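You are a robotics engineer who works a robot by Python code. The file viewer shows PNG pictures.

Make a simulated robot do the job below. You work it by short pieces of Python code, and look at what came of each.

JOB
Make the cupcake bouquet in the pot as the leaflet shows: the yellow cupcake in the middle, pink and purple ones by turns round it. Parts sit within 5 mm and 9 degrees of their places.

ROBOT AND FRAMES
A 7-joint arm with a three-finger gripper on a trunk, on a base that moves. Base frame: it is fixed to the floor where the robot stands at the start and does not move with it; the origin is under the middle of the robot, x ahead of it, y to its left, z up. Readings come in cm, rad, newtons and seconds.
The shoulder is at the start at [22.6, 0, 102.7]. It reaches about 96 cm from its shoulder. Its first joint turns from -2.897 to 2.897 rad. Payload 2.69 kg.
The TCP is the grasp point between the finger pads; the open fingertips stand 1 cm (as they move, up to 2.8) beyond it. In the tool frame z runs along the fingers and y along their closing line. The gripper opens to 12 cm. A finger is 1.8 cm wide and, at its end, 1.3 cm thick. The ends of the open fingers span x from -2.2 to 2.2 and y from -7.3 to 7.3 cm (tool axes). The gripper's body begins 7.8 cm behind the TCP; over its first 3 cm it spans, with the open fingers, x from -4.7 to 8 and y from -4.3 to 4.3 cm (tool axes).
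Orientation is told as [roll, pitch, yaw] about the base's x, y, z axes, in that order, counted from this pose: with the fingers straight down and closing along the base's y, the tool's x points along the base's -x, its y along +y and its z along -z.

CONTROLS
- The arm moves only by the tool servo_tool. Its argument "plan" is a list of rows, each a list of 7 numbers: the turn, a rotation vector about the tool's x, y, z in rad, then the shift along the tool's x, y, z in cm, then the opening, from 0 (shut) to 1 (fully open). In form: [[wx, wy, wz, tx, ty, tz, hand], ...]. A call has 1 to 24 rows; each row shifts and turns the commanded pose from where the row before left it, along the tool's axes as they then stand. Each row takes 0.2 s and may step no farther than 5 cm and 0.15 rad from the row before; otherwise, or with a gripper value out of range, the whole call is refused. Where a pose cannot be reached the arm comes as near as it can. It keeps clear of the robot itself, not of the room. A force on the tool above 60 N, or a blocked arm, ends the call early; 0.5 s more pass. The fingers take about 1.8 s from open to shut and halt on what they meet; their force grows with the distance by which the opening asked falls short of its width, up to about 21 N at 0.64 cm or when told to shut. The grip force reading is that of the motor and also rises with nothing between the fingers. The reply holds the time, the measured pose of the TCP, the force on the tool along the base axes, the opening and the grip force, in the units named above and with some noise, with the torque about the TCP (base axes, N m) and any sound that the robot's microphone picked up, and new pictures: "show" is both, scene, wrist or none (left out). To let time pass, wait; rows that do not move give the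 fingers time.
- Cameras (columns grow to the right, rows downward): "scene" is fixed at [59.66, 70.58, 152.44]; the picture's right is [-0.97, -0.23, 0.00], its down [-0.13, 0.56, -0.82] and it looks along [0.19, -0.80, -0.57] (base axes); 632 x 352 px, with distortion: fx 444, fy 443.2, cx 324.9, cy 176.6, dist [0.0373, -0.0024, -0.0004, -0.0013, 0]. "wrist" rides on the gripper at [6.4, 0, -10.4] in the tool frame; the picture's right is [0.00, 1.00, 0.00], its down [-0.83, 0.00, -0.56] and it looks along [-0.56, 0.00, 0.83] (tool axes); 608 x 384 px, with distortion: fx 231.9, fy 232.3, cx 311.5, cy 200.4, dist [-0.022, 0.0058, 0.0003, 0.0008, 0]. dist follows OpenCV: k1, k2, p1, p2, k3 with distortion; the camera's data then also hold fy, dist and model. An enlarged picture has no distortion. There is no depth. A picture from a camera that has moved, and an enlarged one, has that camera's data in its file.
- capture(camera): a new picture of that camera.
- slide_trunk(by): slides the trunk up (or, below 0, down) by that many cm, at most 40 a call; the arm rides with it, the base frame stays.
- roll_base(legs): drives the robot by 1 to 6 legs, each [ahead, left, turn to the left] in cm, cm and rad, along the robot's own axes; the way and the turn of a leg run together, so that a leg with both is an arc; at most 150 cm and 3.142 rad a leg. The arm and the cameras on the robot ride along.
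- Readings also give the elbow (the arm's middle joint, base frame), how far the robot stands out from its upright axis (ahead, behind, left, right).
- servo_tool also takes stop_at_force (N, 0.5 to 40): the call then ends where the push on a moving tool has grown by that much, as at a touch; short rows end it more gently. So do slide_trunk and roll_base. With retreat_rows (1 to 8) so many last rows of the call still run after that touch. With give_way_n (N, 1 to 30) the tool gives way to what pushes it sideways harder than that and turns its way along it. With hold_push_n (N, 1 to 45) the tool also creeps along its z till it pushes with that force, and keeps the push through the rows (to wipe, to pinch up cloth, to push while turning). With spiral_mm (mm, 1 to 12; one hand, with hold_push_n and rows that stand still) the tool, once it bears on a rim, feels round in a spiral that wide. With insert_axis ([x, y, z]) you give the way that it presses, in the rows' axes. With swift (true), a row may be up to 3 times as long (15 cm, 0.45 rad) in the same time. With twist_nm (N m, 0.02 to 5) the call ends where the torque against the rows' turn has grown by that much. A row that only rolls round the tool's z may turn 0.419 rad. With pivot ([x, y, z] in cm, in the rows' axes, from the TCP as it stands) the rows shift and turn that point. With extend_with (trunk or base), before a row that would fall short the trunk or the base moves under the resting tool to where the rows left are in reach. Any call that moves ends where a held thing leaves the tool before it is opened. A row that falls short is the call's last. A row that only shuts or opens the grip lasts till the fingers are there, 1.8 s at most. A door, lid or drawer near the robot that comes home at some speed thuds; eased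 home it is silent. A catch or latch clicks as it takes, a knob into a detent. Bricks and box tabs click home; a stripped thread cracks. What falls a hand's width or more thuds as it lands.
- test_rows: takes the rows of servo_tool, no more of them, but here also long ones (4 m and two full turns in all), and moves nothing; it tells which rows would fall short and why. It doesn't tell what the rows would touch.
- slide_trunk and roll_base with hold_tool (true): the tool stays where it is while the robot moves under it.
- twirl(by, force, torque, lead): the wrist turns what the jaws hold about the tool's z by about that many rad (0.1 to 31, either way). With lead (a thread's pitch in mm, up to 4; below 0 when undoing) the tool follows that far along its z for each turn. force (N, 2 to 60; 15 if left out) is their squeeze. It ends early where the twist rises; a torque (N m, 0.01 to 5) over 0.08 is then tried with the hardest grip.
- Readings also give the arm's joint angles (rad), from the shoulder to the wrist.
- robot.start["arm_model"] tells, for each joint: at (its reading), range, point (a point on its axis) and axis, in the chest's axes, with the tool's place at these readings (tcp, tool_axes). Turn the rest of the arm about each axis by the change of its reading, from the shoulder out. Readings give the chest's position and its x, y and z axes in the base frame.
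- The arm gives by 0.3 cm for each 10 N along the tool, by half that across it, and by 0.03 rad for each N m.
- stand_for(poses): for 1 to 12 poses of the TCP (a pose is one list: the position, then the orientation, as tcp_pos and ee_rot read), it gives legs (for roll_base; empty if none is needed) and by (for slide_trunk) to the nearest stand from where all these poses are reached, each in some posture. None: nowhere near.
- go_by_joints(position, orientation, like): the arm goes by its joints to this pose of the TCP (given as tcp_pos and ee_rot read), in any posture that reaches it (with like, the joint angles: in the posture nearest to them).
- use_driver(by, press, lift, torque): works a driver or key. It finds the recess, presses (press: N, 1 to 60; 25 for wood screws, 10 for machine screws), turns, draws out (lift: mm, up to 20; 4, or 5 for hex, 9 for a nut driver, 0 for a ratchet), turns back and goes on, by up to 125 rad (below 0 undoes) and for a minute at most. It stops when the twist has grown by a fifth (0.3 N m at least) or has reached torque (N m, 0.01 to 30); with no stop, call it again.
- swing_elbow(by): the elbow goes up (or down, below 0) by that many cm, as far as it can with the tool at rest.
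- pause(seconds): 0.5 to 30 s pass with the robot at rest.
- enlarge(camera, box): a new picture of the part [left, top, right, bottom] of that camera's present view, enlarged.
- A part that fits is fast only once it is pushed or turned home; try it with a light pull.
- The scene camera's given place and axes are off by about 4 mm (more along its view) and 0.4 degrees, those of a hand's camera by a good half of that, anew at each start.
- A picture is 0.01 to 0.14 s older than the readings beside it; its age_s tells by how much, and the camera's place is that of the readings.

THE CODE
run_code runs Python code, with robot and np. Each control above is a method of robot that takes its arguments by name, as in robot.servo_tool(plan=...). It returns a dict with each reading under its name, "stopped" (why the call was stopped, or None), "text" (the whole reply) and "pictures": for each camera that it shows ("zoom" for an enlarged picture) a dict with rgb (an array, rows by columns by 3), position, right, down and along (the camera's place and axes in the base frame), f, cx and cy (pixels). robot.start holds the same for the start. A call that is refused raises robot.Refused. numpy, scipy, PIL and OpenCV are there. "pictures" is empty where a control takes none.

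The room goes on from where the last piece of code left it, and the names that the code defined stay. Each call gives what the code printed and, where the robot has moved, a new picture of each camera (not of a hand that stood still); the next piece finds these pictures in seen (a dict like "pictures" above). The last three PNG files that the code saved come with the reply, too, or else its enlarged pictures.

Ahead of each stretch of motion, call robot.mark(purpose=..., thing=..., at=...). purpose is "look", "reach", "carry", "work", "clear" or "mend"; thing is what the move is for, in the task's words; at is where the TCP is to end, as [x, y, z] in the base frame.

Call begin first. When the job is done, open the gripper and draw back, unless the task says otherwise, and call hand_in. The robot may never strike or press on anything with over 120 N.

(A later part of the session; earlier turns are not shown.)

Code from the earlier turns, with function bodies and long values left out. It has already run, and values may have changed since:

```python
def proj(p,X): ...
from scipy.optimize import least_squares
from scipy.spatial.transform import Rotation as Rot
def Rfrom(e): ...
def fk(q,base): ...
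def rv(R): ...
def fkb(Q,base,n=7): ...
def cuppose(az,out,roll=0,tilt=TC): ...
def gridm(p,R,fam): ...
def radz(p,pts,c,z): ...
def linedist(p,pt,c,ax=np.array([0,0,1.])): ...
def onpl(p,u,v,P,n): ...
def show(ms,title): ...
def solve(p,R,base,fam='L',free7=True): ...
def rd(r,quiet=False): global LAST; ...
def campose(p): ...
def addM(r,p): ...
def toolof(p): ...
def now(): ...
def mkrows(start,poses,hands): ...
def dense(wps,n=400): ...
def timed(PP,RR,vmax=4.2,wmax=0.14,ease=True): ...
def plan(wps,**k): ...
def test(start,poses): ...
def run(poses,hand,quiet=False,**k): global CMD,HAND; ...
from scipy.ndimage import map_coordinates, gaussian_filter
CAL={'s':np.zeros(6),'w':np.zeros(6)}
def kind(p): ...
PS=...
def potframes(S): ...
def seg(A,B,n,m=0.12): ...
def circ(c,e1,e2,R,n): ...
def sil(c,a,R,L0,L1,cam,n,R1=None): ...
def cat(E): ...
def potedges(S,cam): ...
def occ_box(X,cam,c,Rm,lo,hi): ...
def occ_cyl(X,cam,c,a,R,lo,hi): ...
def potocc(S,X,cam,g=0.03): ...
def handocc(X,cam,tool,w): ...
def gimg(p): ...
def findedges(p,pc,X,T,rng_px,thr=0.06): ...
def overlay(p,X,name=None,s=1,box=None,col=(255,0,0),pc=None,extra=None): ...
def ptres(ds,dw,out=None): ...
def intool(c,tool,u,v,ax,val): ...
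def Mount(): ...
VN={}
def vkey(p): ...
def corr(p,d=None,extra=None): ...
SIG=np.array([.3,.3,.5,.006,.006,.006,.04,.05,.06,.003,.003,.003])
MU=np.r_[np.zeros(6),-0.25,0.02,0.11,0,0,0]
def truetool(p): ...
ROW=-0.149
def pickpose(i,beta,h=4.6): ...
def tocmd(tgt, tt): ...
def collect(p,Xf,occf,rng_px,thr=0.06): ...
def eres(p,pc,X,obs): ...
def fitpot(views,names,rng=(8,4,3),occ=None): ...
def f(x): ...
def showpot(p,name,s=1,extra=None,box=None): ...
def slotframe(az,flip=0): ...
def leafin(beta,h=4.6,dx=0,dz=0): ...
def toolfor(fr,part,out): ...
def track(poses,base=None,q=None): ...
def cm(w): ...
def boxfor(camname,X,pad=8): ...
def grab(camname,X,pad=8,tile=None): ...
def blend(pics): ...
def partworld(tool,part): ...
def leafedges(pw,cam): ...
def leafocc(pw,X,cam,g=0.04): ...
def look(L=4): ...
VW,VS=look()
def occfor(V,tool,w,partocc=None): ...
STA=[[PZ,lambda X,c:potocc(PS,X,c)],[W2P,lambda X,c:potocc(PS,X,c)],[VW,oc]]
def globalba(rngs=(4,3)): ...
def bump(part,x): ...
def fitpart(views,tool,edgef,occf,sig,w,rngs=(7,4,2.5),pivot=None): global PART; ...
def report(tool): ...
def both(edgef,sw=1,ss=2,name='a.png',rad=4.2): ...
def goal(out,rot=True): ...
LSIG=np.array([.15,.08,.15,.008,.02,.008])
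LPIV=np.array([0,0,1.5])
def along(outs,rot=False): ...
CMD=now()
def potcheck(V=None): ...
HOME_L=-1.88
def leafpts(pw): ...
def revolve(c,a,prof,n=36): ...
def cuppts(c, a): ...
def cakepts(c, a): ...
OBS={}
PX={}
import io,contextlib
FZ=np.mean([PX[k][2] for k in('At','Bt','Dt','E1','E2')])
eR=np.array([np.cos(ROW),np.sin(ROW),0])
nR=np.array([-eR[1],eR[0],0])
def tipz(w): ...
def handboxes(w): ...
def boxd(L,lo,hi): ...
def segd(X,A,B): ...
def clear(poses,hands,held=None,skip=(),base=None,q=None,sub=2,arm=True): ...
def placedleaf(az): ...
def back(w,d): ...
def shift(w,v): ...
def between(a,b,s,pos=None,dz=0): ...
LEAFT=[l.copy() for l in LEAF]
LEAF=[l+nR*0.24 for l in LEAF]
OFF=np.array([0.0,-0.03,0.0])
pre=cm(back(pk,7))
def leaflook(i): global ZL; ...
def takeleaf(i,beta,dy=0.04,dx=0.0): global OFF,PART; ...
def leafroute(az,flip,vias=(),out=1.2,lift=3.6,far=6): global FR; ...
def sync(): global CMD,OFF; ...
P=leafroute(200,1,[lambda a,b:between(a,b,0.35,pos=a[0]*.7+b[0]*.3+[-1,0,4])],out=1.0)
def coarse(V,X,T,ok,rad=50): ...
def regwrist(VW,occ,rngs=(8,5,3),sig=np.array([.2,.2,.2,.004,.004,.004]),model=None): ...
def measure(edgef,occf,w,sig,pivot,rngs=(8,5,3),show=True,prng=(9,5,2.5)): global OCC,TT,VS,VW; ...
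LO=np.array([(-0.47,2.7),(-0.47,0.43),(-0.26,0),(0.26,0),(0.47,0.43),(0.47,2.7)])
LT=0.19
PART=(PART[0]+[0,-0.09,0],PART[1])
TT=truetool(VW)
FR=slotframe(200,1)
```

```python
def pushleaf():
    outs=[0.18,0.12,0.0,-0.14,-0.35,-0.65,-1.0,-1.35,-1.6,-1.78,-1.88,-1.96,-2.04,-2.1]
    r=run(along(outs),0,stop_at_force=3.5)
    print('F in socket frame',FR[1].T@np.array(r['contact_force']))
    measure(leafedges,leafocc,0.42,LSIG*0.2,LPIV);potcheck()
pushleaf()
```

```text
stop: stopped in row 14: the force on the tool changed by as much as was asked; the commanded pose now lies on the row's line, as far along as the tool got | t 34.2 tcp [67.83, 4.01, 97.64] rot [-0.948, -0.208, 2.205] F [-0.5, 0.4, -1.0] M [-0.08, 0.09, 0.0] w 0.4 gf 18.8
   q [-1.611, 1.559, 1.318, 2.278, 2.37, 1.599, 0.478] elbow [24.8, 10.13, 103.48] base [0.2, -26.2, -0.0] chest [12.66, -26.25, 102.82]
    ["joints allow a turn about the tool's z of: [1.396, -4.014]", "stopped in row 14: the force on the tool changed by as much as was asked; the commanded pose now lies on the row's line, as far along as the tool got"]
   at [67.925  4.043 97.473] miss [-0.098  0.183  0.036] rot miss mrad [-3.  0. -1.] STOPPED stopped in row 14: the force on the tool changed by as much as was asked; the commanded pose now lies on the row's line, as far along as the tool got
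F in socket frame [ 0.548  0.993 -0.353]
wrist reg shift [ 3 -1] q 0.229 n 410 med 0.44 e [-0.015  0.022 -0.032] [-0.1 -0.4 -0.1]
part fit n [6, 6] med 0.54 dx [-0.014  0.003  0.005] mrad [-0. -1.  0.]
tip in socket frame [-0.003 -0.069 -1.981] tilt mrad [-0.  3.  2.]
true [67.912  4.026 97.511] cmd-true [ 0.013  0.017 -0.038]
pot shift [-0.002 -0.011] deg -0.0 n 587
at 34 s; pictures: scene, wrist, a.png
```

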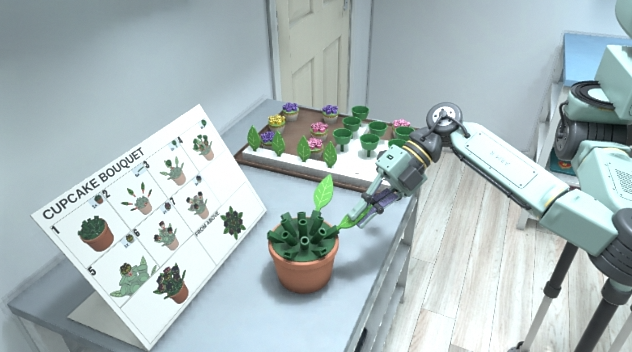

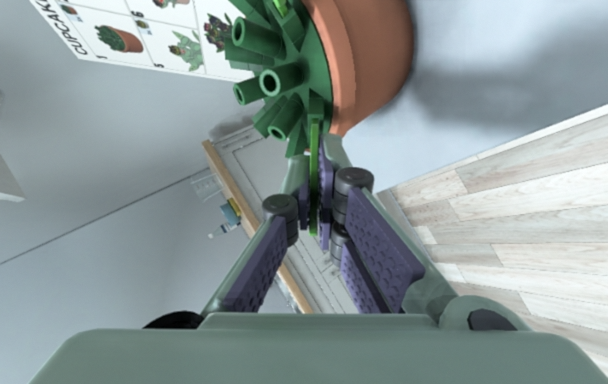

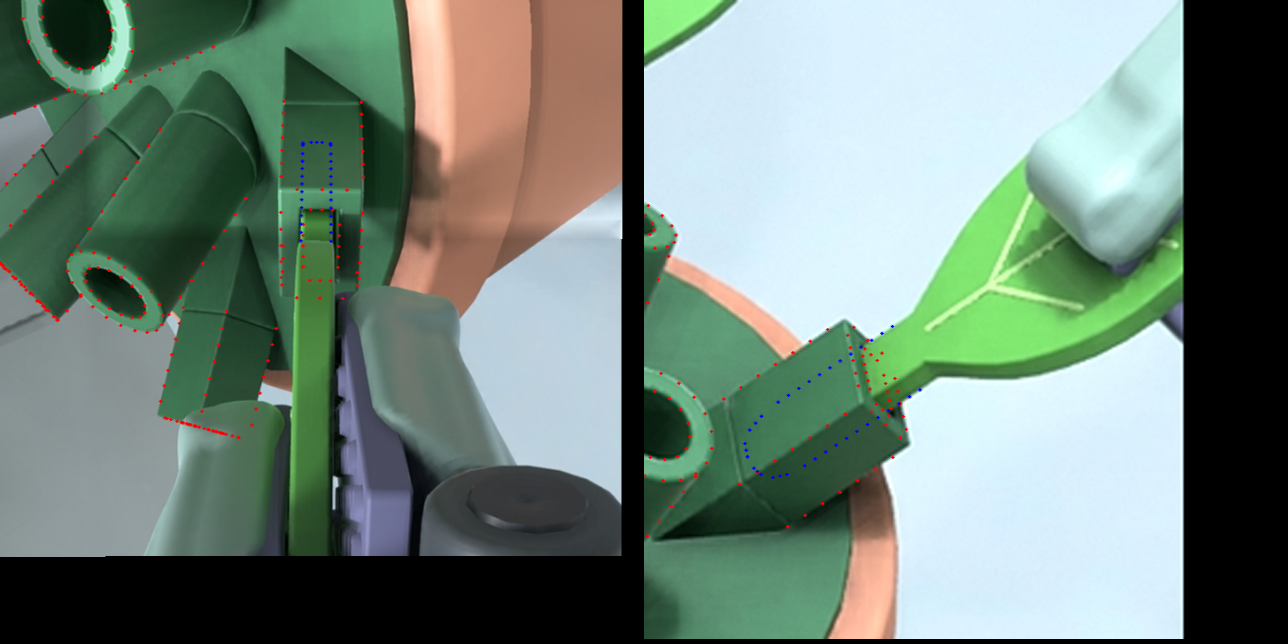

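```python
HOME_L=-1.98
def retray():
    global FZ,LEAF,LEAFT,eR,nR,ROW
    with contextlib.redirect_stdout(io.StringIO()): ptres(CAL['s'],CAL['w'],PX)
    FZ=np.mean([PX[k][2] for k in('At','Bt','Dt','E1','E2')]);e=PX['L6']-PX['L1'];ROW=np.arctan2(e[1],e[0])
    eR=np.array([np.cos(ROW),np.sin(ROW),0]);nR=np.array([-eR[1],eR[0],0])
    LEAFT=[np.r_[PX['L%d'%(i+1)][:2],FZ] for i in range(6)];LEAF=[l+0.31*nR for l in LEAFT]
retray();print(FZ,ROW,LEAF[2])
def tonextleaf(az,i,beta,vias,name,prev):
    global pre
    placedleaf(az);sync();pk=pickpose(i,beta);pre=back(pk,7);a=FR[1][:,2];o1=shift(CMD,a*7.5)
    P=plan([CMD,shift(CMD,a*3),o1]+[v(o1,pre) for v in vias]+[pre]);print(len(P),test(CMD,P));clear(P,0.22)
    def go():
        robot.mark(purpose='clear',thing=prev,at=list(map(float,o1[0])))
        r=run([CMD]+P[:3],0.22,quiet=True) if False else None
        run([CMD],0.22,quiet=True);run(P[:3],0.22,quiet=True)
        robot.mark(purpose='reach',thing=name,at=list(map(float,pk[0])))
        run(P[3:],0.22);leaflook(i)
    return go
go=tonextleaf(200,2,-25,[lambda a,b:between(a,b,0.5,dz=2)],'third leaf','second leaf')
```

```text
84.72625062060516 -0.14925751354526143 [ 81.435 -27.944  84.726]
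20 every row is in reach
  ik err 0.0 margin 0.13 q end [-0.98  1.77  1.31  1.89  1.61  1.45  2.34] elbow zmin 104.0
  clear {'hand': {('L@200'): (1.03, 1), ('leaf2'): (2.76, 19), ('pot'): (4.3, 0)}, 'part': {}, 'arm': {}}
at 34 s; pictures: scene, wrist
```

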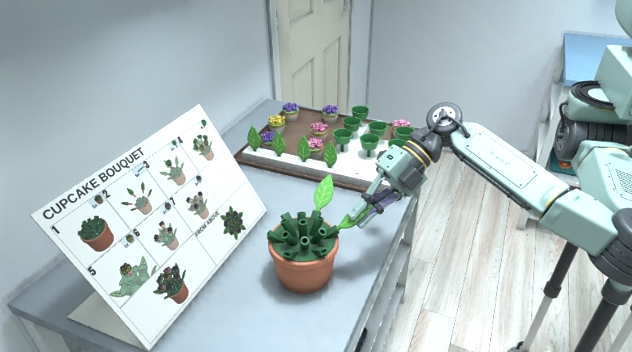

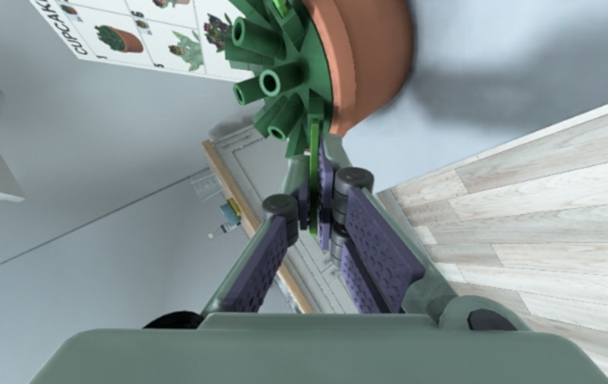

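```python
def tonextleaf(az,i,beta,vias,name,prev,add=True):
    if add: placedleaf(az)
    sync();pk=pickpose(i,beta);pre=back(pk,7);a=FR[1][:,2];o1=shift(CMD,a*7.5)
    P=plan([CMD,shift(CMD,a*3),o1]+[v(o1,pre) for v in vias]+[pre]);print(len(P),test(CMD,P));clear(P,0.22)
    def go():
        robot.mark(purpose='clear',thing=prev,at=list(map(float,P[2][0])))
        run([CMD]+P[:3],0.22,quiet=True)
        robot.mark(purpose='reach',thing=name,at=list(map(float,pk[0])))
        run(P[3:],0.22);leaflook(i)
    return go
go=tonextleaf(200,2,-25,[lambda a,b:between(a,b,0.5,dz=2)],'third leaf','second leaf',add=False);go()
```

```text
20 every row is in reach
  ik err 0.0 margin 0.13 q end [-0.98  1.77  1.31  1.89  1.61  1.45  2.34] elbow zmin 104.0
  clear {'hand': {('L@200'): (1.03, 1), ('leaf2'): (2.76, 19), ('pot'): (4.3, 0)}, 'part': {}, 'arm': {}}
   at [ 62.18   1.3  102.09] miss [-0.23  -0.016 -0.024] rot miss mrad [ 6. -6.  1.] 
stop: None | t 39.7 tcp [77.7, -27.42, 96.96] rot [0.003, -0.433, -0.15] F [0.0, -0.1, 0.4] M [-0.03, -0.04, -0.04] w 2.62 gf 0.0
   q [-0.993, 1.824, 1.346, 1.89, 1.571, 1.396, 2.335] elbow [44.28, 1.02, 112.76] base [0.2, -26.2, -0.0] chest [12.65, -26.24, 102.87]
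    ["joints allow a turn about the tool's z of: [0.524, -5.236]"]
   at [ 77.81  -27.437  96.907] miss [-0.073 -0.027 -0.123] rot miss mrad [5. 3. 2.] 
slot in tool [ 1.79  -0.022 12.592]
at 40 s; pictures: scene, wrist, a.png
```

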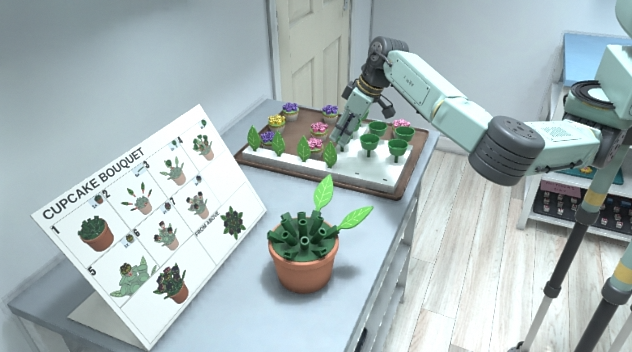

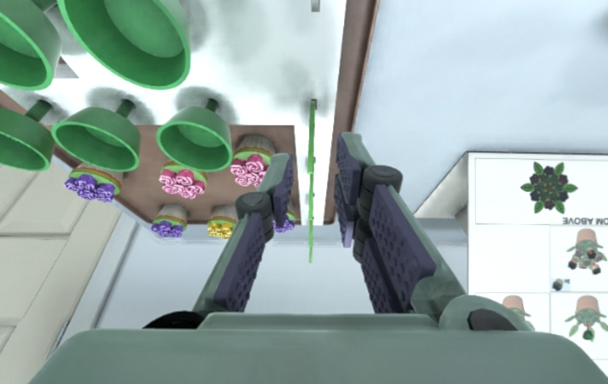

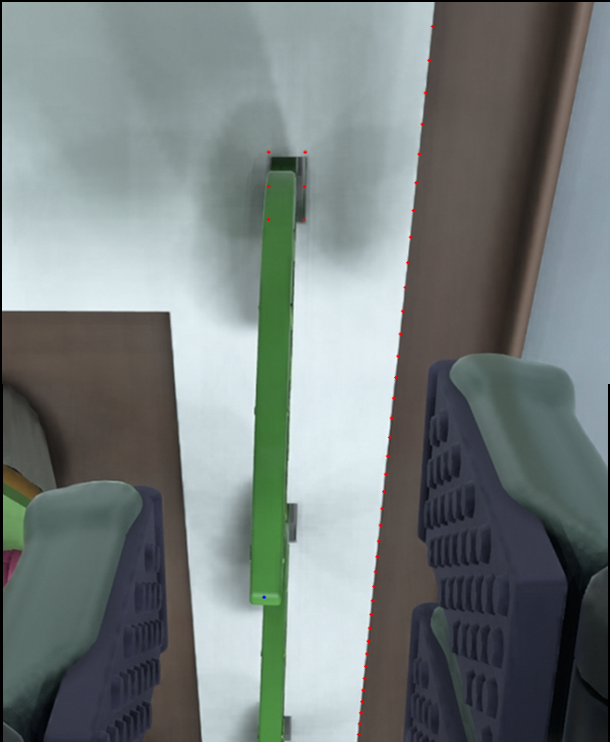

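```python
def takeleaf(i,beta,dy=0.0,dx=0.0):
    global PART
    sync();pk=pickpose(i,beta);g=shift(pk,nR*(dy-0.03)+eR*dx)
    P=plan([CMD,g],vmax=2.2);n=len(P);clear(P,0.2,skip=['leaf%d'%i],arm=False)
    r=run(P+[g,g,g],list(np.linspace(HAND,0.14,n))+[0,0,0])
    assert 0.3<r['grip_width']<0.55 and not r['stopped']
    PART=leafin(beta,dx=0.0,dz=-0.22);PART=(PART[0]+[0,0.04,0],PART[1]);OBS.pop('leaf%d'%i);sync()
takeleaf(2,-25,dy=0.02,dx=0.05)
P=leafroute(140,1,[lambda a,b:between(a,b,0.25,pos=[71,-17,101]),lambda a,b:between(a,b,0.65,pos=[58.5,1,105])],out=1.0)
print(np.array([np.r_[p,p+R@PART[0]] for p,R in P]).round(1))
```

```text
clear {'hand': {('foam'): (2.61, 4), ('leaf3'): (3.76, 4), ('cup2'): (3.86, 3), ('K1'): (4.64, 4)}, 'part': {}, 'arm': {}}
stop: None | t 42.1 tcp [80.57, -27.94, 90.6] rot [0.003, -0.443, -0.15] F [0.7, 0.2, 0.2] M [0.01, -0.04, 0.03] w 0.42 gf 18.5
   q [-0.942, 1.749, 1.47, 1.854, 1.689, 1.306, 2.328] elbow [46.39, 0.29, 109.66] base [0.2, -26.2, -0.0] chest [12.65, -26.25, 102.87]
    ['mean force: [0.37, -0.32, 0.37]', "joints allow a turn about the tool's z of: [0.524, -5.585]"]
   at [ 80.628 -27.885  90.667] miss [-0.228 -0.019 -0.019] rot miss mrad [ 1. -6.  2.] 
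21 every row is in reach
  ik err 0.0 margin 0.36 q end [-1.76  1.29  1.03  1.66  1.48  1.21  2.27] elbow zmin 94.0
  clear {'hand': {('leaf3'): (4.96, 0), ('cup2'): (5.31, 0), ('pot'): (5.82, 17)}, 'part': {('pot'): (1.16, 17), ('foam'): (1.99, 0), ('L@200'): (2.17, 12), ('leaf3'): (5.18, 0)}, 'arm': {}}
[[ 80.6 -27.9  91.2  81.2 -27.9  83.1]
 [ 80.6 -27.9  92.2  81.2 -27.9  84.1]
 [ 80.6 -27.9  93.3  81.2 -27.9  85.2]
 [ 80.6 -27.9  94.7  81.2 -27.9  86.6]
 [ 79.7 -26.9  97.1  80.3 -27.1  89. ]
 [ 77.1 -24.1  98.7  78.  -24.7  90.6]
 [ 74.5 -21.1  99.7  75.6 -22.1  91.7]
 [ 71.9 -18.1 100.7  73.2 -19.5  92.8]
 [ 69.3 -15.  101.7  71.  -16.9  93.9]
 [ 66.6 -12.1 102.6  68.6 -14.3  95. ]
 [ 63.8  -9.2 103.5  66.1 -11.7  96.1]
 [ 61.3  -6.  104.2  63.9  -8.8  97. ]
 [ 59.3  -2.5 104.8  62.2  -5.6  97.9]
 [ 58.5   1.5 105.   62.   -1.8  98.4]
 [ 58.9   5.6 104.9  62.8   2.1  98.6]
 [ 59.7   9.6 104.6  64.    6.   98.7]
 [ 60.8  13.5 104.2  65.5   9.9  98.6]
 [ 62.4  17.3 103.5  67.4  13.6  98.3]
 [ 65.1  19.2 102.   70.4  15.6  97. ]
 [ 66.8  17.8 100.2  72.1  14.1  95.2]
 [ 67.6  16.9  99.3  72.8  13.2  94.3]]
at 42 s; pictures: scene, wrist
```

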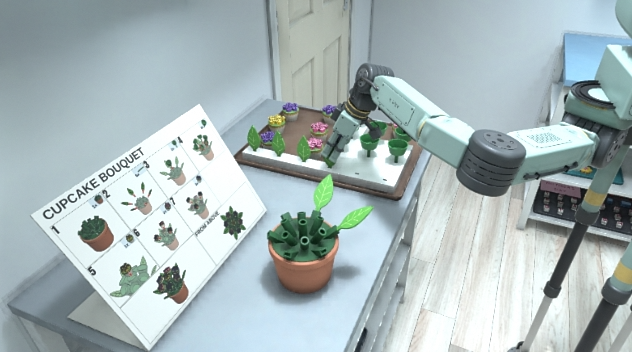

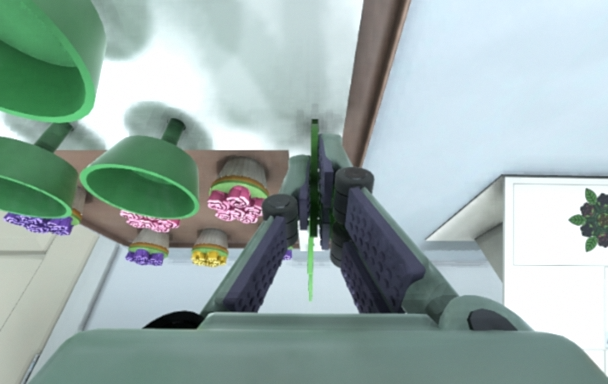

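```python
P=leafroute(140,1,[lambda a,b:between(a,b,0.25,pos=[71,-17,102]),lambda a,b:between(a,b,0.65,pos=[58,1,107.5])],out=0.9)
robot.mark(purpose='carry',thing='third leaf to its slot in the pot',at=list(map(float,P[-1][0])))
r=run(P,0)
measure(leafedges,leafocc,0.42,LSIG*1.3,LPIV,prng=(12,6,2.5))
```

```text
22 every row is in reach
  ik err 0.0 margin 0.36 q end [-1.76  1.28  1.02  1.67  1.49  1.21  2.27] elbow zmin 94.0
  clear {'hand': {('leaf3'): (4.94, 0), ('cup2'): (5.3, 0), ('pot'): (5.72, 18)}, 'part': {('pot'): (1.07, 18), ('foam'): (1.94, 0), ('L@200'): (3.34, 13), ('leaf3'): (5.17, 0)}, 'arm': {}}
stop: None | t 46.9 tcp [68.01, 16.79, 99.32] rot [-0.956, -0.265, 1.226] F [0.0, 0.0, 0.6] M [-0.01, -0.01, -0.01] w 0.42 gf 18.7
   q [-1.759, 1.299, 1.037, 1.656, 1.471, 1.194, 2.271] elbow [18.88, 8.95, 94.64] base [0.2, -26.2, -0.0] chest [12.64, -26.26, 102.79]
    ["joints allow a turn about the tool's z of: [0.698, -5.585]"]
   at [68.02  16.727 99.421] miss [ 0.385 -0.122  0.148] rot miss mrad [ 4. -0. -3.] 
wrist reg shift [-6  2] q 0.227 n 407 med 0.4 e [ 0.098  0.009 -0.001] [ 1.4  0.3 -1.5]
part fit n [33, 24] med 0.35 dx [-0.127 -0.061  0.265] mrad [-7. -6. -5.]
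tip in socket frame [ 0.4   -0.271  0.501] tilt mrad [ 6. -4.  5.]
true [67.972 16.759 99.338] cmd-true [-0.337  0.09  -0.065]
at 47 s; pictures: scene, wrist, a.png
```

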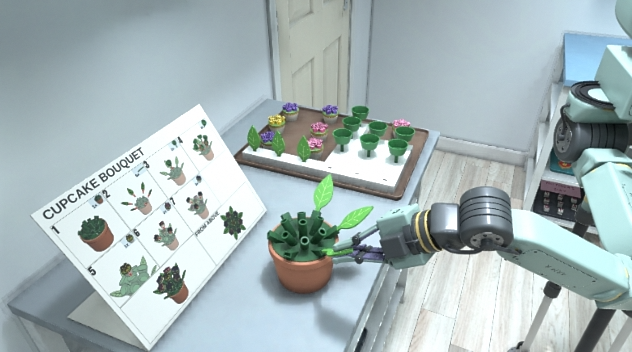

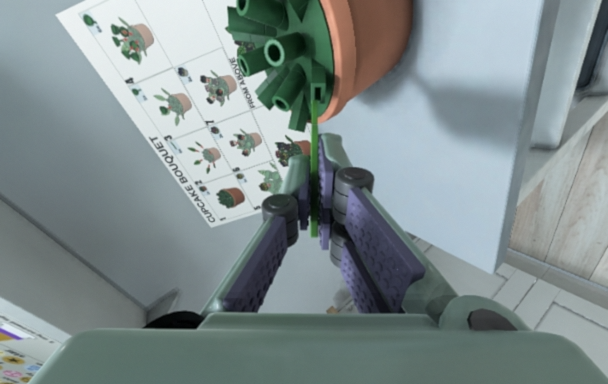

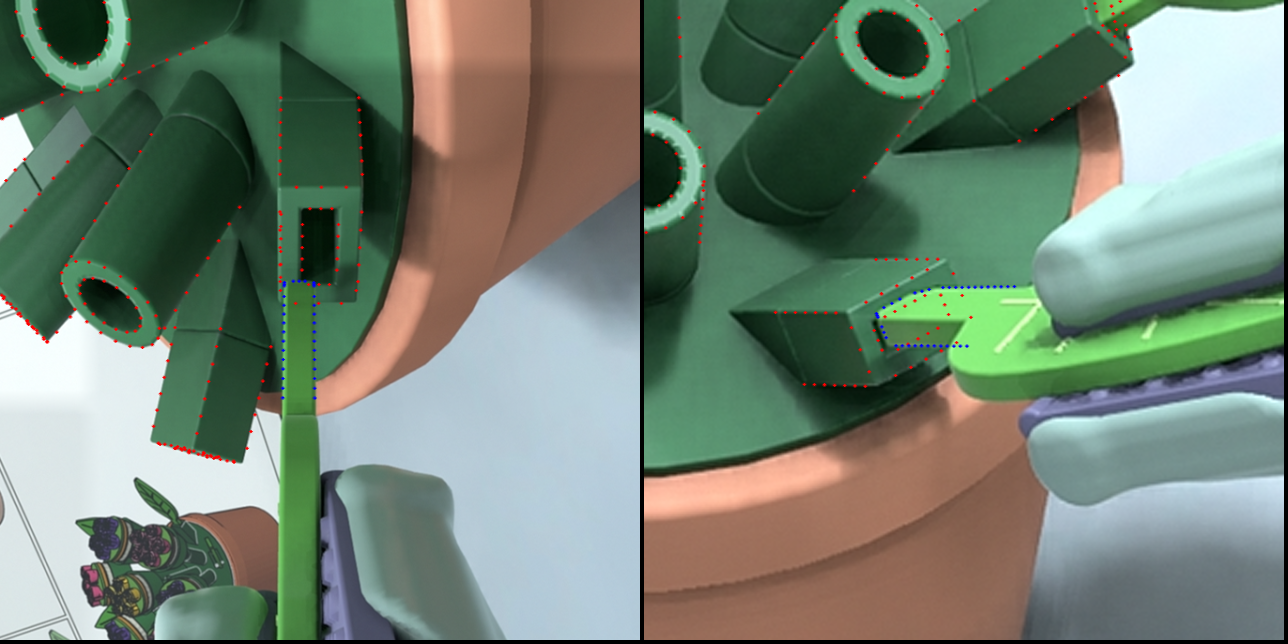

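```python
robot.mark(purpose='work',thing='push the third leaf into its slot',at=list(map(float,toolfor(FR,PART,HOME_L)[0])))
r=run(along([0.42,0.3]),0)
measure(leafedges,leafocc,0.42,LSIG*0.7,LPIV)
```

```text
stop: None | t 47.7 tcp [67.71, 16.55, 98.97] rot [-0.955, -0.265, 1.223] F [0.2, -0.3, -0.8] M [-0.04, 0.06, 0.02] w 0.42 gf 19.3
   q [-1.768, 1.288, 1.04, 1.67, 1.473, 1.192, 2.269] elbow [18.54, 8.78, 94.32] base [0.2, -26.2, -0.0] chest [12.65, -26.25, 102.78]
    ["joints allow a turn about the tool's z of: [0.698, -5.585]"]
   at [67.816 16.438 99.004] miss [ 0.443 -0.108  0.069] rot miss mrad [ 0. -1. -5.] 
wrist reg shift [-11  -4] q 0.22 n 417 med 0.34 e [0.134 0.084 0.   ] [0.6 1.1 0.1]
part fit n [33, 32] med 0.28 dx [ 0.002 -0.008  0.029] mrad [-1.  1. -1.]
tip in socket frame [0.084 0.072 0.266] tilt mrad [ 5. -2.  6.]
true [67.733 16.559 98.928] cmd-true [-0.359 -0.013  0.007]
at 48 s; pictures: scene, wrist, a.png
```

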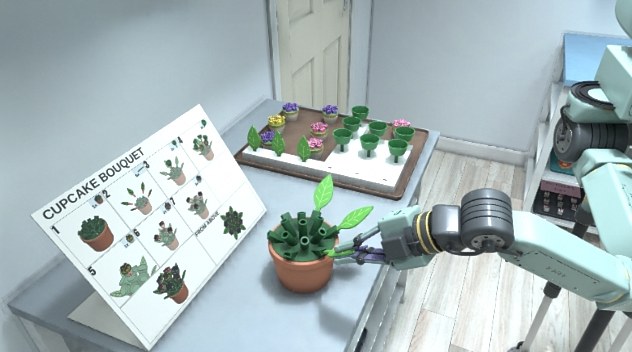

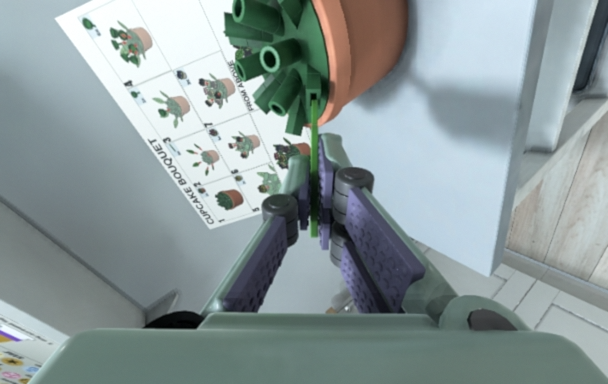

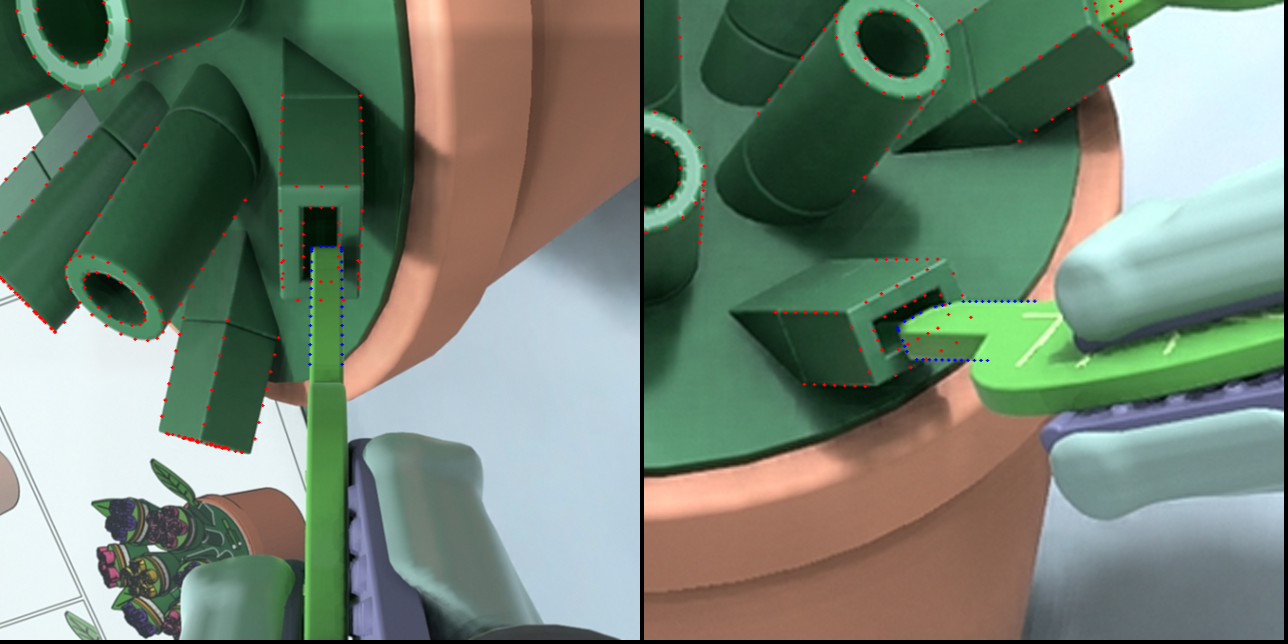

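```python
pushleaf()
```

```text
stop: None | t 50.6 tcp [69.06, 15.27, 97.61] rot [-0.954, -0.263, 1.221] F [0.1, -1.5, 0.2] M [-0.01, 0.03, -0.05] w 0.42 gf 18.8
   q [-1.751, 1.272, 1.066, 1.691, 1.508, 1.164, 2.246] elbow [19.34, 8.33, 93.64] base [0.2, -26.2, -0.0] chest [12.64, -26.25, 102.79]
    ["joints allow a turn about the tool's z of: [0.698, -5.236]"]
   at [69.172 15.397 97.628] miss [0.383 0.139 0.088] rot miss mrad [ 2.  1. -6.] 
F in socket frame [-1.088 -0.795 -0.696]
wrist reg shift [-1  6] q 0.223 n 399 med 0.39 e [ 0.004 -0.03  -0.083] [ 0.   1.7 -0.8]
part fit n [4, 1] med 0.22 dx [-0.004 -0.002  0.002] mrad [ 0. -0. -0.]
tip in socket frame [ 0.025  0.002 -1.976] tilt mrad [ 7. -1.  6.]
true [69.094 15.348 97.619] cmd-true [-0.305 -0.09  -0.079]
pot shift [-0.001 -0.007] deg -0.04 n 535
at 51 s; pictures: scene, wrist, a.png
```

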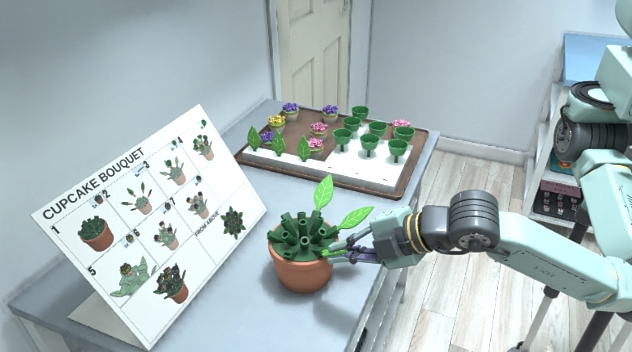

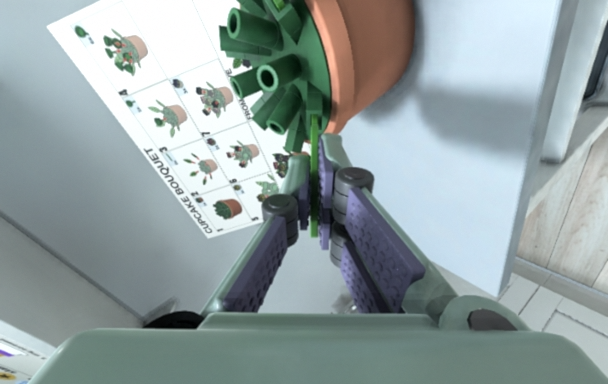

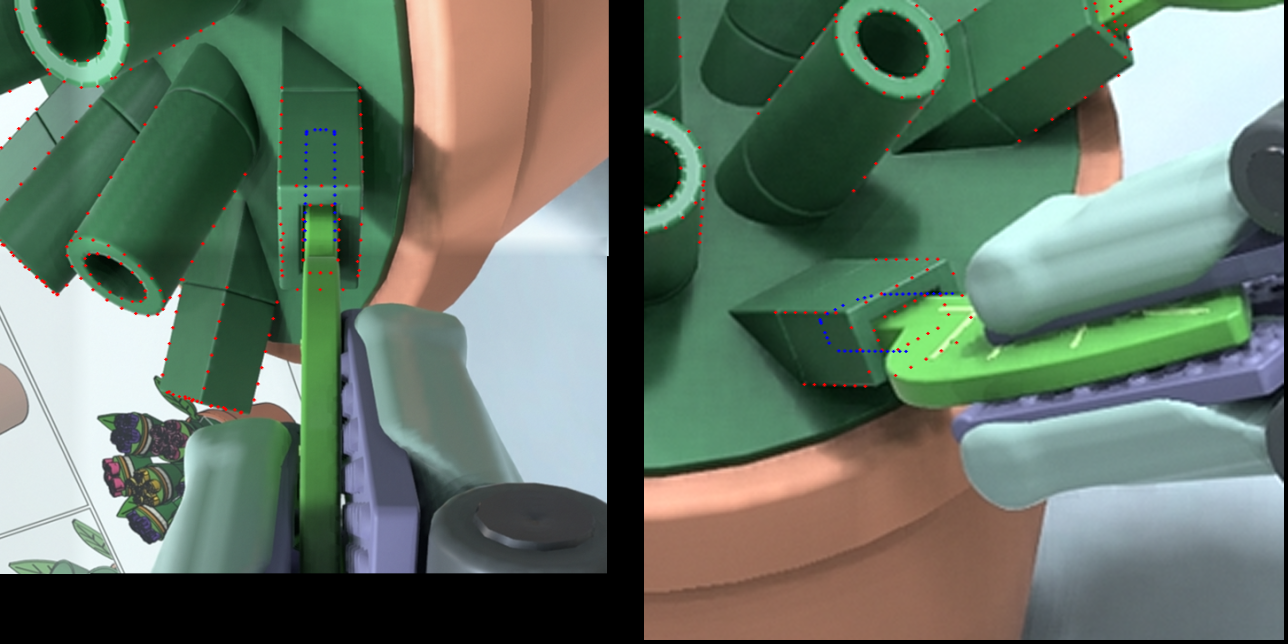

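```python
r=run([shift(CMD,-FR[1][:,2]*d) for d in(0.08,0.16,0.24)],0,stop_at_force=3)
print('F in socket frame',FR[1].T@np.array(r['contact_force']))
for b in(-40,-45,-50):
    g=toolfor(slotframe(320,0),leafin(b),HOME_L);print(b,solve(*g,[0.2,-26.2,0])[:2],solve(*toolfor(slotframe(320,0),leafin(b),6),[0.2,-26.2,0])[:2])
go=tonextleaf(140,3,-45,[lambda a,b:between(a,b,0.3,pos=[59,6,106.5]),lambda a,b:between(a,b,0.7,pos=[68,-15,103.5])],'fourth leaf','third leaf')
```

```text
stop: stopped in row 3: the force on the tool changed by as much as was asked; the commanded pose now lies on the row's line, as far along as the tool got | t 52.0 tcp [69.09, 15.22, 97.61] rot [-0.954, -0.265, 1.223] F [-0.4, 0.8, 1.2] M [0.03, 0.02, -0.02] w 0.42 gf 18.9
   q [-1.752, 1.272, 1.068, 1.695, 1.511, 1.162, 2.241] elbow [19.34, 8.33, 93.64] base [0.2, -26.2, -0.0] chest [12.64, -26.25, 102.78]
    ["joints allow a turn about the tool's z of: [0.698, -5.236]", "stopped in row 3: the force on the tool changed by as much as was asked; the commanded pose now lies on the row's line, as far along as the tool got"]
   at [69.143 15.322 97.728] miss [0.209 0.185 0.336] rot miss mrad [ 1. -1. -5.] STOPPED stopped in row 3: the force on the tool changed by as much as was asked; the commanded pose now lies on the row's line, as far along as the tool got
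F in socket frame [ 0.359 -0.444  1.384]
-40 (array([-0.549,  1.924,  2.043,  1.044,  2.009,  1.83 ,  2.299]), np.float64(0.17717424452196728)) (array([-0.278,  1.86 ,  2.051,  0.569,  2.08 ,  1.818,  2.545]), np.float64(0.18898583716168038))
-45 (array([-0.61 ,  1.929,  2.002,  1.171,  2.089,  1.815,  2.252]), np.float64(0.19177086121038123)) (array([ 2.862,  0.638,  0.696,  0.035,  0.52 ,  1.546, -0.765]), np.float64(-1.0))
-50 (array([-0.666,  1.927,  1.968,  1.284,  2.174,  1.801,  2.216]), np.float64(0.2056532288558357)) (array([-0.458,  1.923,  1.982,  0.969,  2.17 ,  1.794,  2.378]), np.float64(0.21273316896340266))
19 every row is in reach
  ik err 0.0 margin 0.26 q end [-1.02  1.68  1.39  2.    2.01  1.18  2.2 ] elbow zmin 94.0
  clear {'hand': {('L@140'): (0.98, 0), ('leaf3'): (3.65, 18), ('pot'): (4.55, 0), ('cup2'): (5.24, 18)}, 'part': {}, 'arm': {}}
at 52 s; pictures: scene, wrist
```

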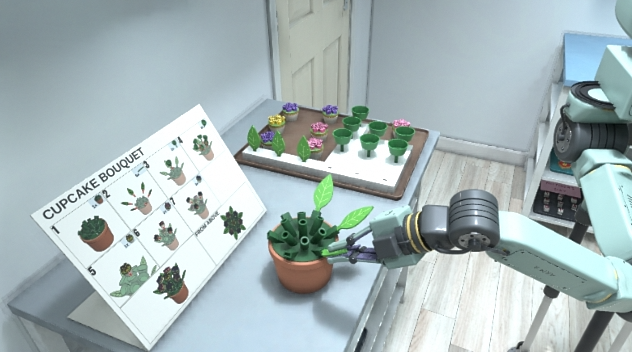

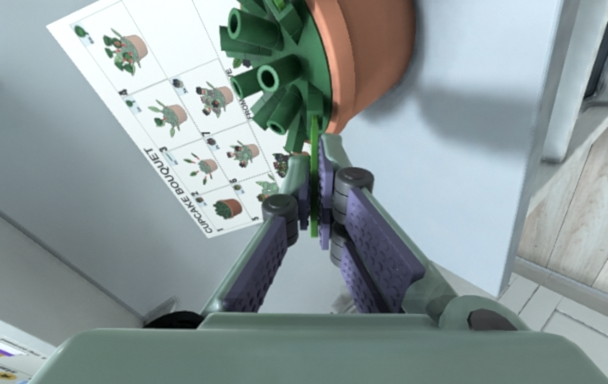

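```python
go()
```

```text
at [ 63.949  18.903 102.488] miss [-0.14  -0.088 -0.269] rot miss mrad [-6.  2.  4.] 
stop: None | t 57.3 tcp [83.14, -28.23, 95.07] rot [0.001, -0.785, -0.152] F [-0.1, -0.2, 0.3] M [-0.04, 0.03, 0.0] w 2.59 gf 0.0
   q [-1.023, 1.712, 1.421, 1.993, 1.997, 1.143, 2.189] elbow [44.08, 2.52, 108.34] base [0.2, -26.2, -0.0] chest [12.59, -26.29, 102.71]
    ["joints allow a turn about the tool's z of: [0.873, -5.934]"]
   at [ 83.213 -28.427  95.217] miss [ 0.031 -0.195 -0.12 ] rot miss mrad [ 1. -1. -1.] 
slot in tool [ 3.221  0.184 11.623]
at 57 s; pictures: scene, wrist, a.png
```

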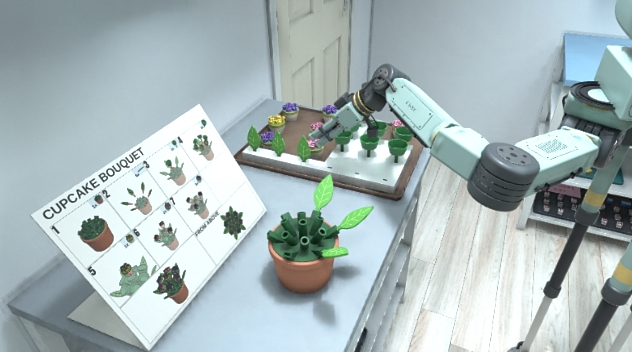

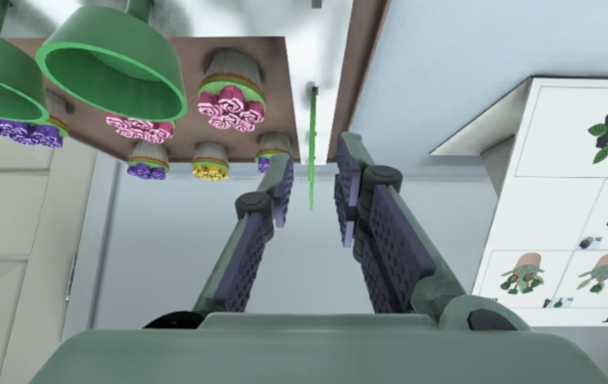

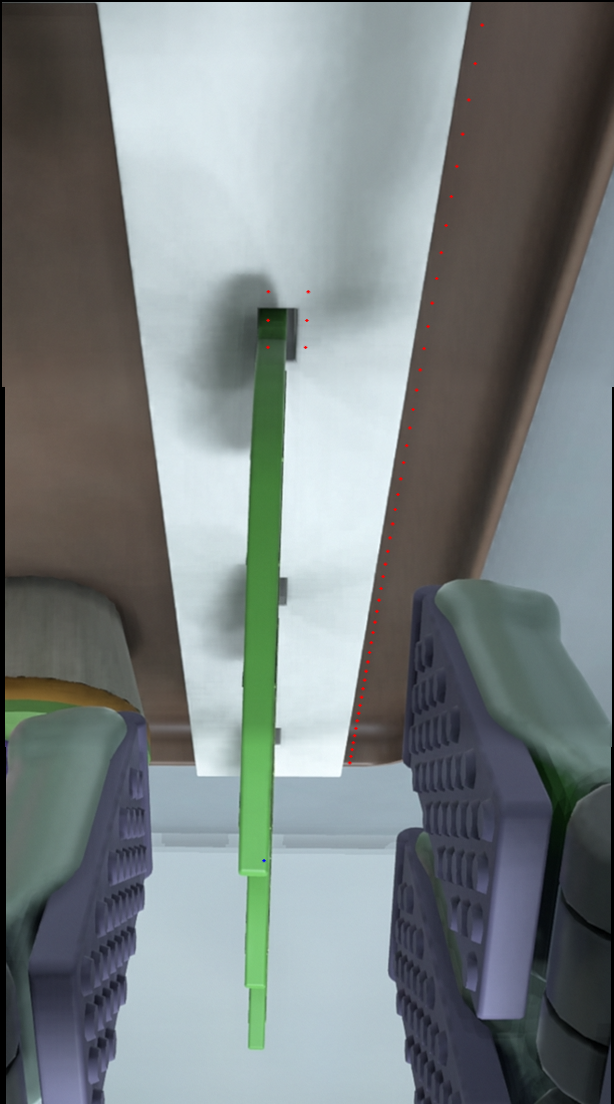

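```python
takeleaf(3,-45,dy=-0.12,dx=0.1)
PART=leafin(-45,dz=-0.1)
P=leafroute(320,0,[lambda a,b:between(a,b,0.3,pos=[88.5,-23,100.5])],out=1.2,far=4.5)
print(np.array([np.r_[p,p+R@PART[0]] for p,R in P]).round(1))
```

```text
clear {'hand': {('K1'): (1.45, 4), ('foam'): (2.26, 4), ('cup2'): (3.73, 4), ('leaf4'): (3.87, 4)}, 'part': {}, 'arm': {}}
stop: None | t 59.8 tcp [88.12, -28.97, 90.21] rot [0.002, -0.782, -0.152] F [0.3, -0.5, -0.1] M [0.0, 0.0, -0.02] w 0.39 gf 18.8
   q [-0.918, 1.641, 1.511, 1.834, 2.08, 1.073, 2.229] elbow [47.16, 0.05, 105.34] base [0.2, -26.2, -0.0] chest [12.56, -26.23, 102.55]
    ['mean force: [0.0, -0.13, 0.18]', "joints allow a turn about the tool's z of: [1.047, -5.934]"]
   at [ 88.301 -28.806  90.247] miss [ 0.147  0.325 -0.14 ] rot miss mrad [ 1.  2. -1.] 
17 every row is in reach
  ik err 0.0 margin 0.14 q end [-0.54  1.9   1.95  1.05  2.14  1.84  2.33] elbow zmin 107.0
  clear {'hand': {('K1'): (4.98, 0), ('leaf4'): (5.02, 0), ('pot'): (5.61, 13), ('cup1'): (5.92, 0)}, 'part': {('pot'): (1.19, 13), ('foam'): (1.7, 0), ('K1'): (4.18, 0), ('leaf4'): (4.73, 0)}, 'arm': {}}
[[ 88.3 -28.8  90.7  89.3 -28.9  82.8]
 [ 88.3 -28.8  91.7  89.3 -28.9  83.8]
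 [ 88.3 -28.8  92.8  89.3 -28.9  84.9]
 [ 88.3 -28.8  94.2  89.3 -29.   86.3]
 [ 88.3 -28.1  96.9  89.2 -28.   89. ]
 [ 88.4 -26.   99.2  88.9 -25.1  91.2]
 [ 88.5 -24.1 100.2  88.6 -22.5  92.4]
 [ 88.5 -22.5 100.6  88.3 -20.2  92.9]
 [ 88.7 -20.8 100.7  87.9 -17.8  93.3]
 [ 88.9 -18.8 100.9  87.6 -15.4  93.8]
 [ 89.2 -16.6 101.   87.3 -12.7  94.3]
 [ 89.5 -14.2 101.1  87.   -9.9  94.8]
 [ 90.  -11.3 101.2  86.8  -6.8  95.4]
 [ 90.4  -7.8 101.3  86.7  -3.1  96. ]
 [ 90.7  -3.8 101.3  86.6   1.   96.4]
 [ 89.6  -1.9 100.2  85.4   2.9  95.4]
 [ 88.7  -1.3  99.3  84.5   3.5  94.4]]
at 60 s; pictures: scene, wrist
```

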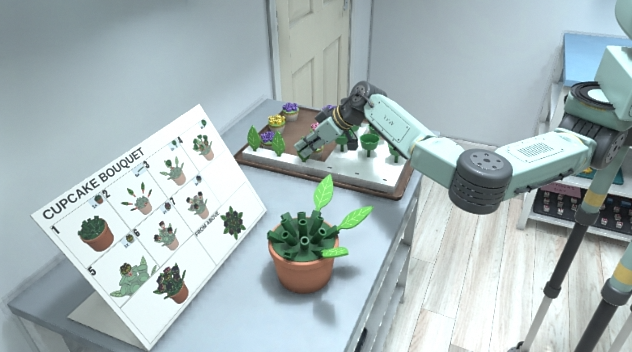

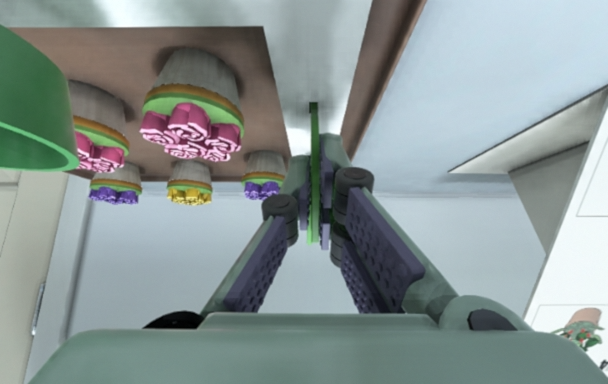

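```python
clear([toolfor(FR,PART,o) for o in(1,0,-1,-2)],0.22,arm=False)
def blendpose(a,b,s): return a[0]+s*(b[0]-a[0]),a[1]@Rot.from_rotvec(s*rv(a[1].T@b[1])).as_matrix()
def sync(alpha=0.6):
    global CMD,OFF
    p=robot.capture(camera='wrist')['pictures']['wrist'];t=truetool(p);OFF=np.zeros(3)
    if vkey(p) in VN: CMD=t
    else: CMD=blendpose(CMD,blendpose(t,(np.array(LAST['tcp_pos']),Rfrom(LAST['ee_rot'])),0.5),alpha)
sync(1.0)
P=leafroute(320,0,[lambda a,b:between(a,b,0.3,pos=[88.5,-23,100.5])],out=1.2,far=4.5)
robot.mark(purpose='carry',thing='fourth leaf to its slot in the pot',at=list(map(float,P[-1][0])))
r=run(P,0)
measure(leafedges,leafocc,0.42,LSIG*1.3,LPIV,prng=(12,6,2.5))
```

```text
clear {'hand': {('pot'): (2.58, 3), ('L@260'): (3.59, 3)}, 'part': {}, 'arm': {}}
17 every row is in reach
  ik err 0.0 margin 0.14 q end [-0.54  1.9   1.95  1.05  2.14  1.84  2.33] elbow zmin 107.0
  clear {'hand': {('K1'): (4.91, 0), ('leaf4'): (5.07, 0), ('pot'): (5.61, 13), ('cup1'): (5.83, 0)}, 'part': {('pot'): (1.19, 13), ('foam'): (1.67, 0), ('K1'): (4.09, 0), ('leaf4'): (4.8, 0)}, 'arm': {}}
stop: None | t 63.6 tcp [88.46, -1.35, 99.4] rot [1.063, -0.45, 0.211] F [0.1, 0.0, 0.2] M [-0.04, -0.02, 0.01] w 0.39 gf 18.7
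   q [-0.546, 1.906, 1.96, 1.054, 2.131, 1.836, 2.327] elbow [54.0, -10.94, 113.04] base [0.2, -26.2, -0.0] chest [12.59, -26.34, 102.92]
    ["joints allow a turn about the tool's z of: [0.698, -5.411]"]
   at [88.529 -1.204 99.309] miss [-0.199  0.103 -0.012] rot miss mrad [-1. -3. -1.] 
wrist reg shift [ 0 -4] q 0.219 n 220 med 0.47 e [ 0.04   0.154 -0.136] [ 0.9 -2.7 -1.6]
part fit n [33, 36] med 0.36 dx [-0.029 -0.023 -0.164] mrad [  4. -15.  -5.]
tip in socket frame [-0.136  0.025  1.324] tilt mrad [-11. -16.  -1.]
true [88.557 -1.366 99.418] cmd-true [ 0.171  0.059 -0.097]
at 64 s; pictures: scene, wrist, a.png
```

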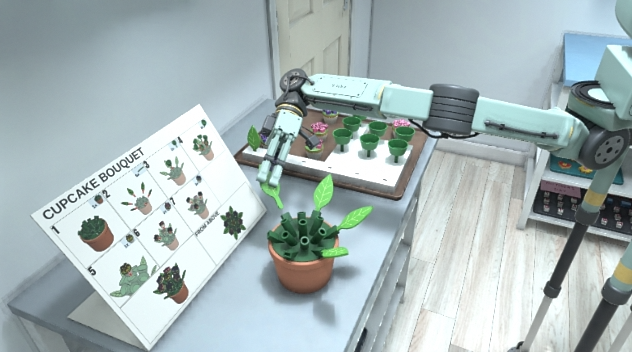

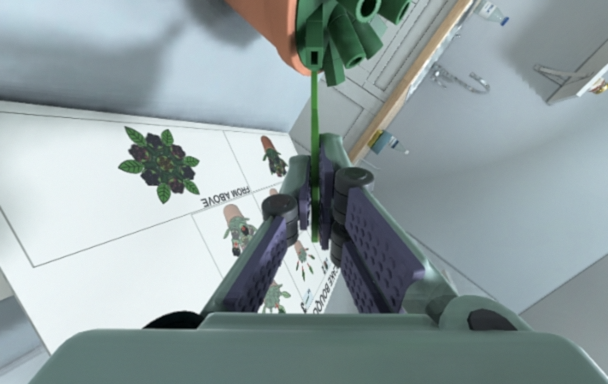

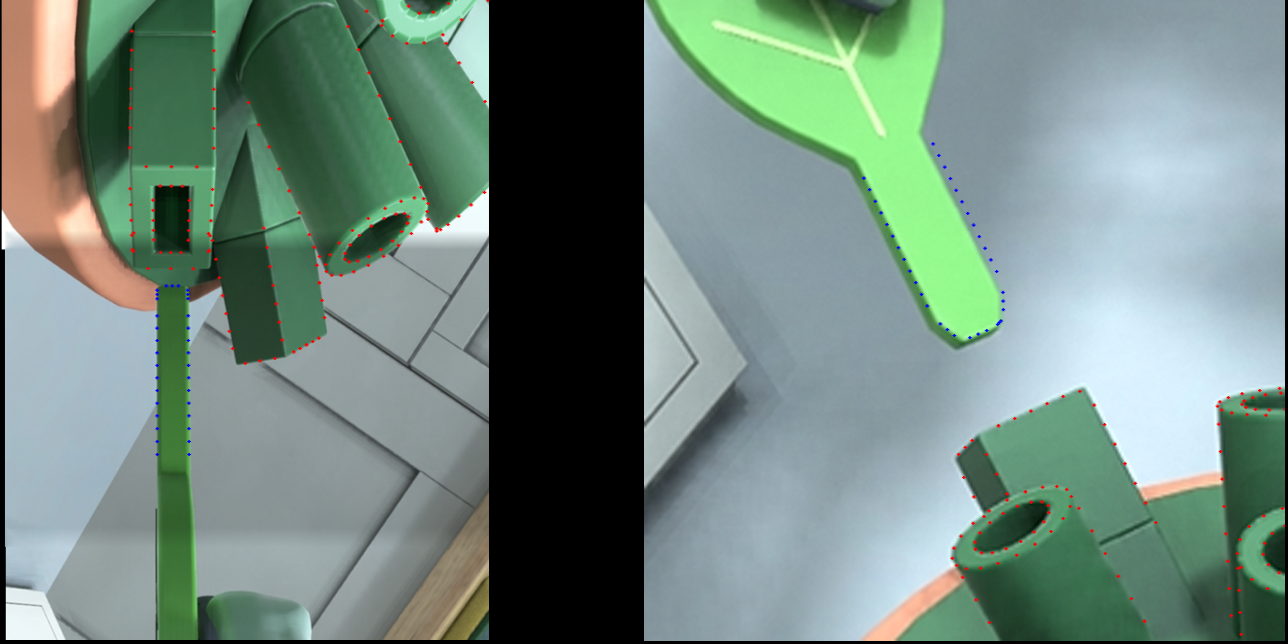

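```python
def leafedges(pw,cam):
    c,R=pw;E=[];vis=[];cl=R.T@(cam-c);fr=[]
    P3=lambda u,v,s:c+R@[u,v,s]
    for i in range(5):
        d=LO[i+1]-LO[i];nrm=np.array([d[1],-d[0]]);fr.append((cl[[0,2]]-LO[i])@nrm>0)
    for i in range(5):
        for sg in(1,-1):
            n=12 if i in(0,4) else 3
            E.append(seg(P3(LO[i,0],sg*LT,LO[i,1]),P3(LO[i+1,0],sg*LT,LO[i+1,1]),n,0.08 if n>3 else .25));vis+=[fr[i] or (sg*cl[1]>LT)]*n
    for i in range(4):
        E.append(seg(P3(LO[i+1,0],LT,LO[i+1,1]),P3(LO[i+1,0],-LT,LO[i+1,1]),3,0.3));vis+=[fr[i]!=fr[i+1]]*3
    X,T=cat(E);return X,T,np.array(vis)
PART=(PART[0]+TT[1].T@(FR[1][:,0]*0.07-FR[1][:,2]*0.05),PART[1])
fitpart([VW,VS],TT,leafedges,leafocc,LSIG,0.42,rngs=(4,2.5),pivot=LPIV);report(TT)
robot.mark(purpose='work',thing='push the fourth leaf into its slot',at=list(map(float,toolfor(FR,PART,HOME_L)[0])))
r=run(along([0.8,0.45,0.25]),0)
measure(leafedges,leafocc,0.42,LSIG*0.5,LPIV,prng=(5,2.5))
```

```text
part fit n [50, 54] med 0.24 dx [-0.021  0.01   0.086] mrad [4. 5. 1.]
tip in socket frame [-0.024  0.02   1.228] tilt mrad [-14. -12.  -5.]
stop: None | t 64.7 tcp [88.15, -0.77, 98.65] rot [1.062, -0.452, 0.212] F [0.4, -0.7, 0.1] M [0.0, -0.05, 0.01] w 0.39 gf 19.4
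   q [-0.565, 1.902, 1.962, 1.08, 2.131, 1.833, 2.311] elbow [53.32, -10.5, 113.49] base [0.2, -26.2, -0.0] chest [12.59, -26.34, 102.92]
    ["joints allow a turn about the tool's z of: [0.698, -5.411]"]
   at [88.248 -0.777 98.581] miss [ 0.088  0.026 -0.124] rot miss mrad [-4. -1. -1.] 
wrist reg shift [-6  5] q 0.214 n 230 med 0.45 e [ 0.086  0.004 -0.068] [ 0.9  0.4 -2.2]
part fit n [50, 54] med 0.31 dx [-0.002  0.014 -0.004] mrad [ 1.  2. -3.]
tip in socket frame [ 0.122 -0.182  0.236] tilt mrad [-17.  -7.  -3.]
true [88.165 -0.798 98.655] cmd-true [-0.006 -0.005  0.05 ]
at 65 s; pictures: scene, wrist, a.png
```

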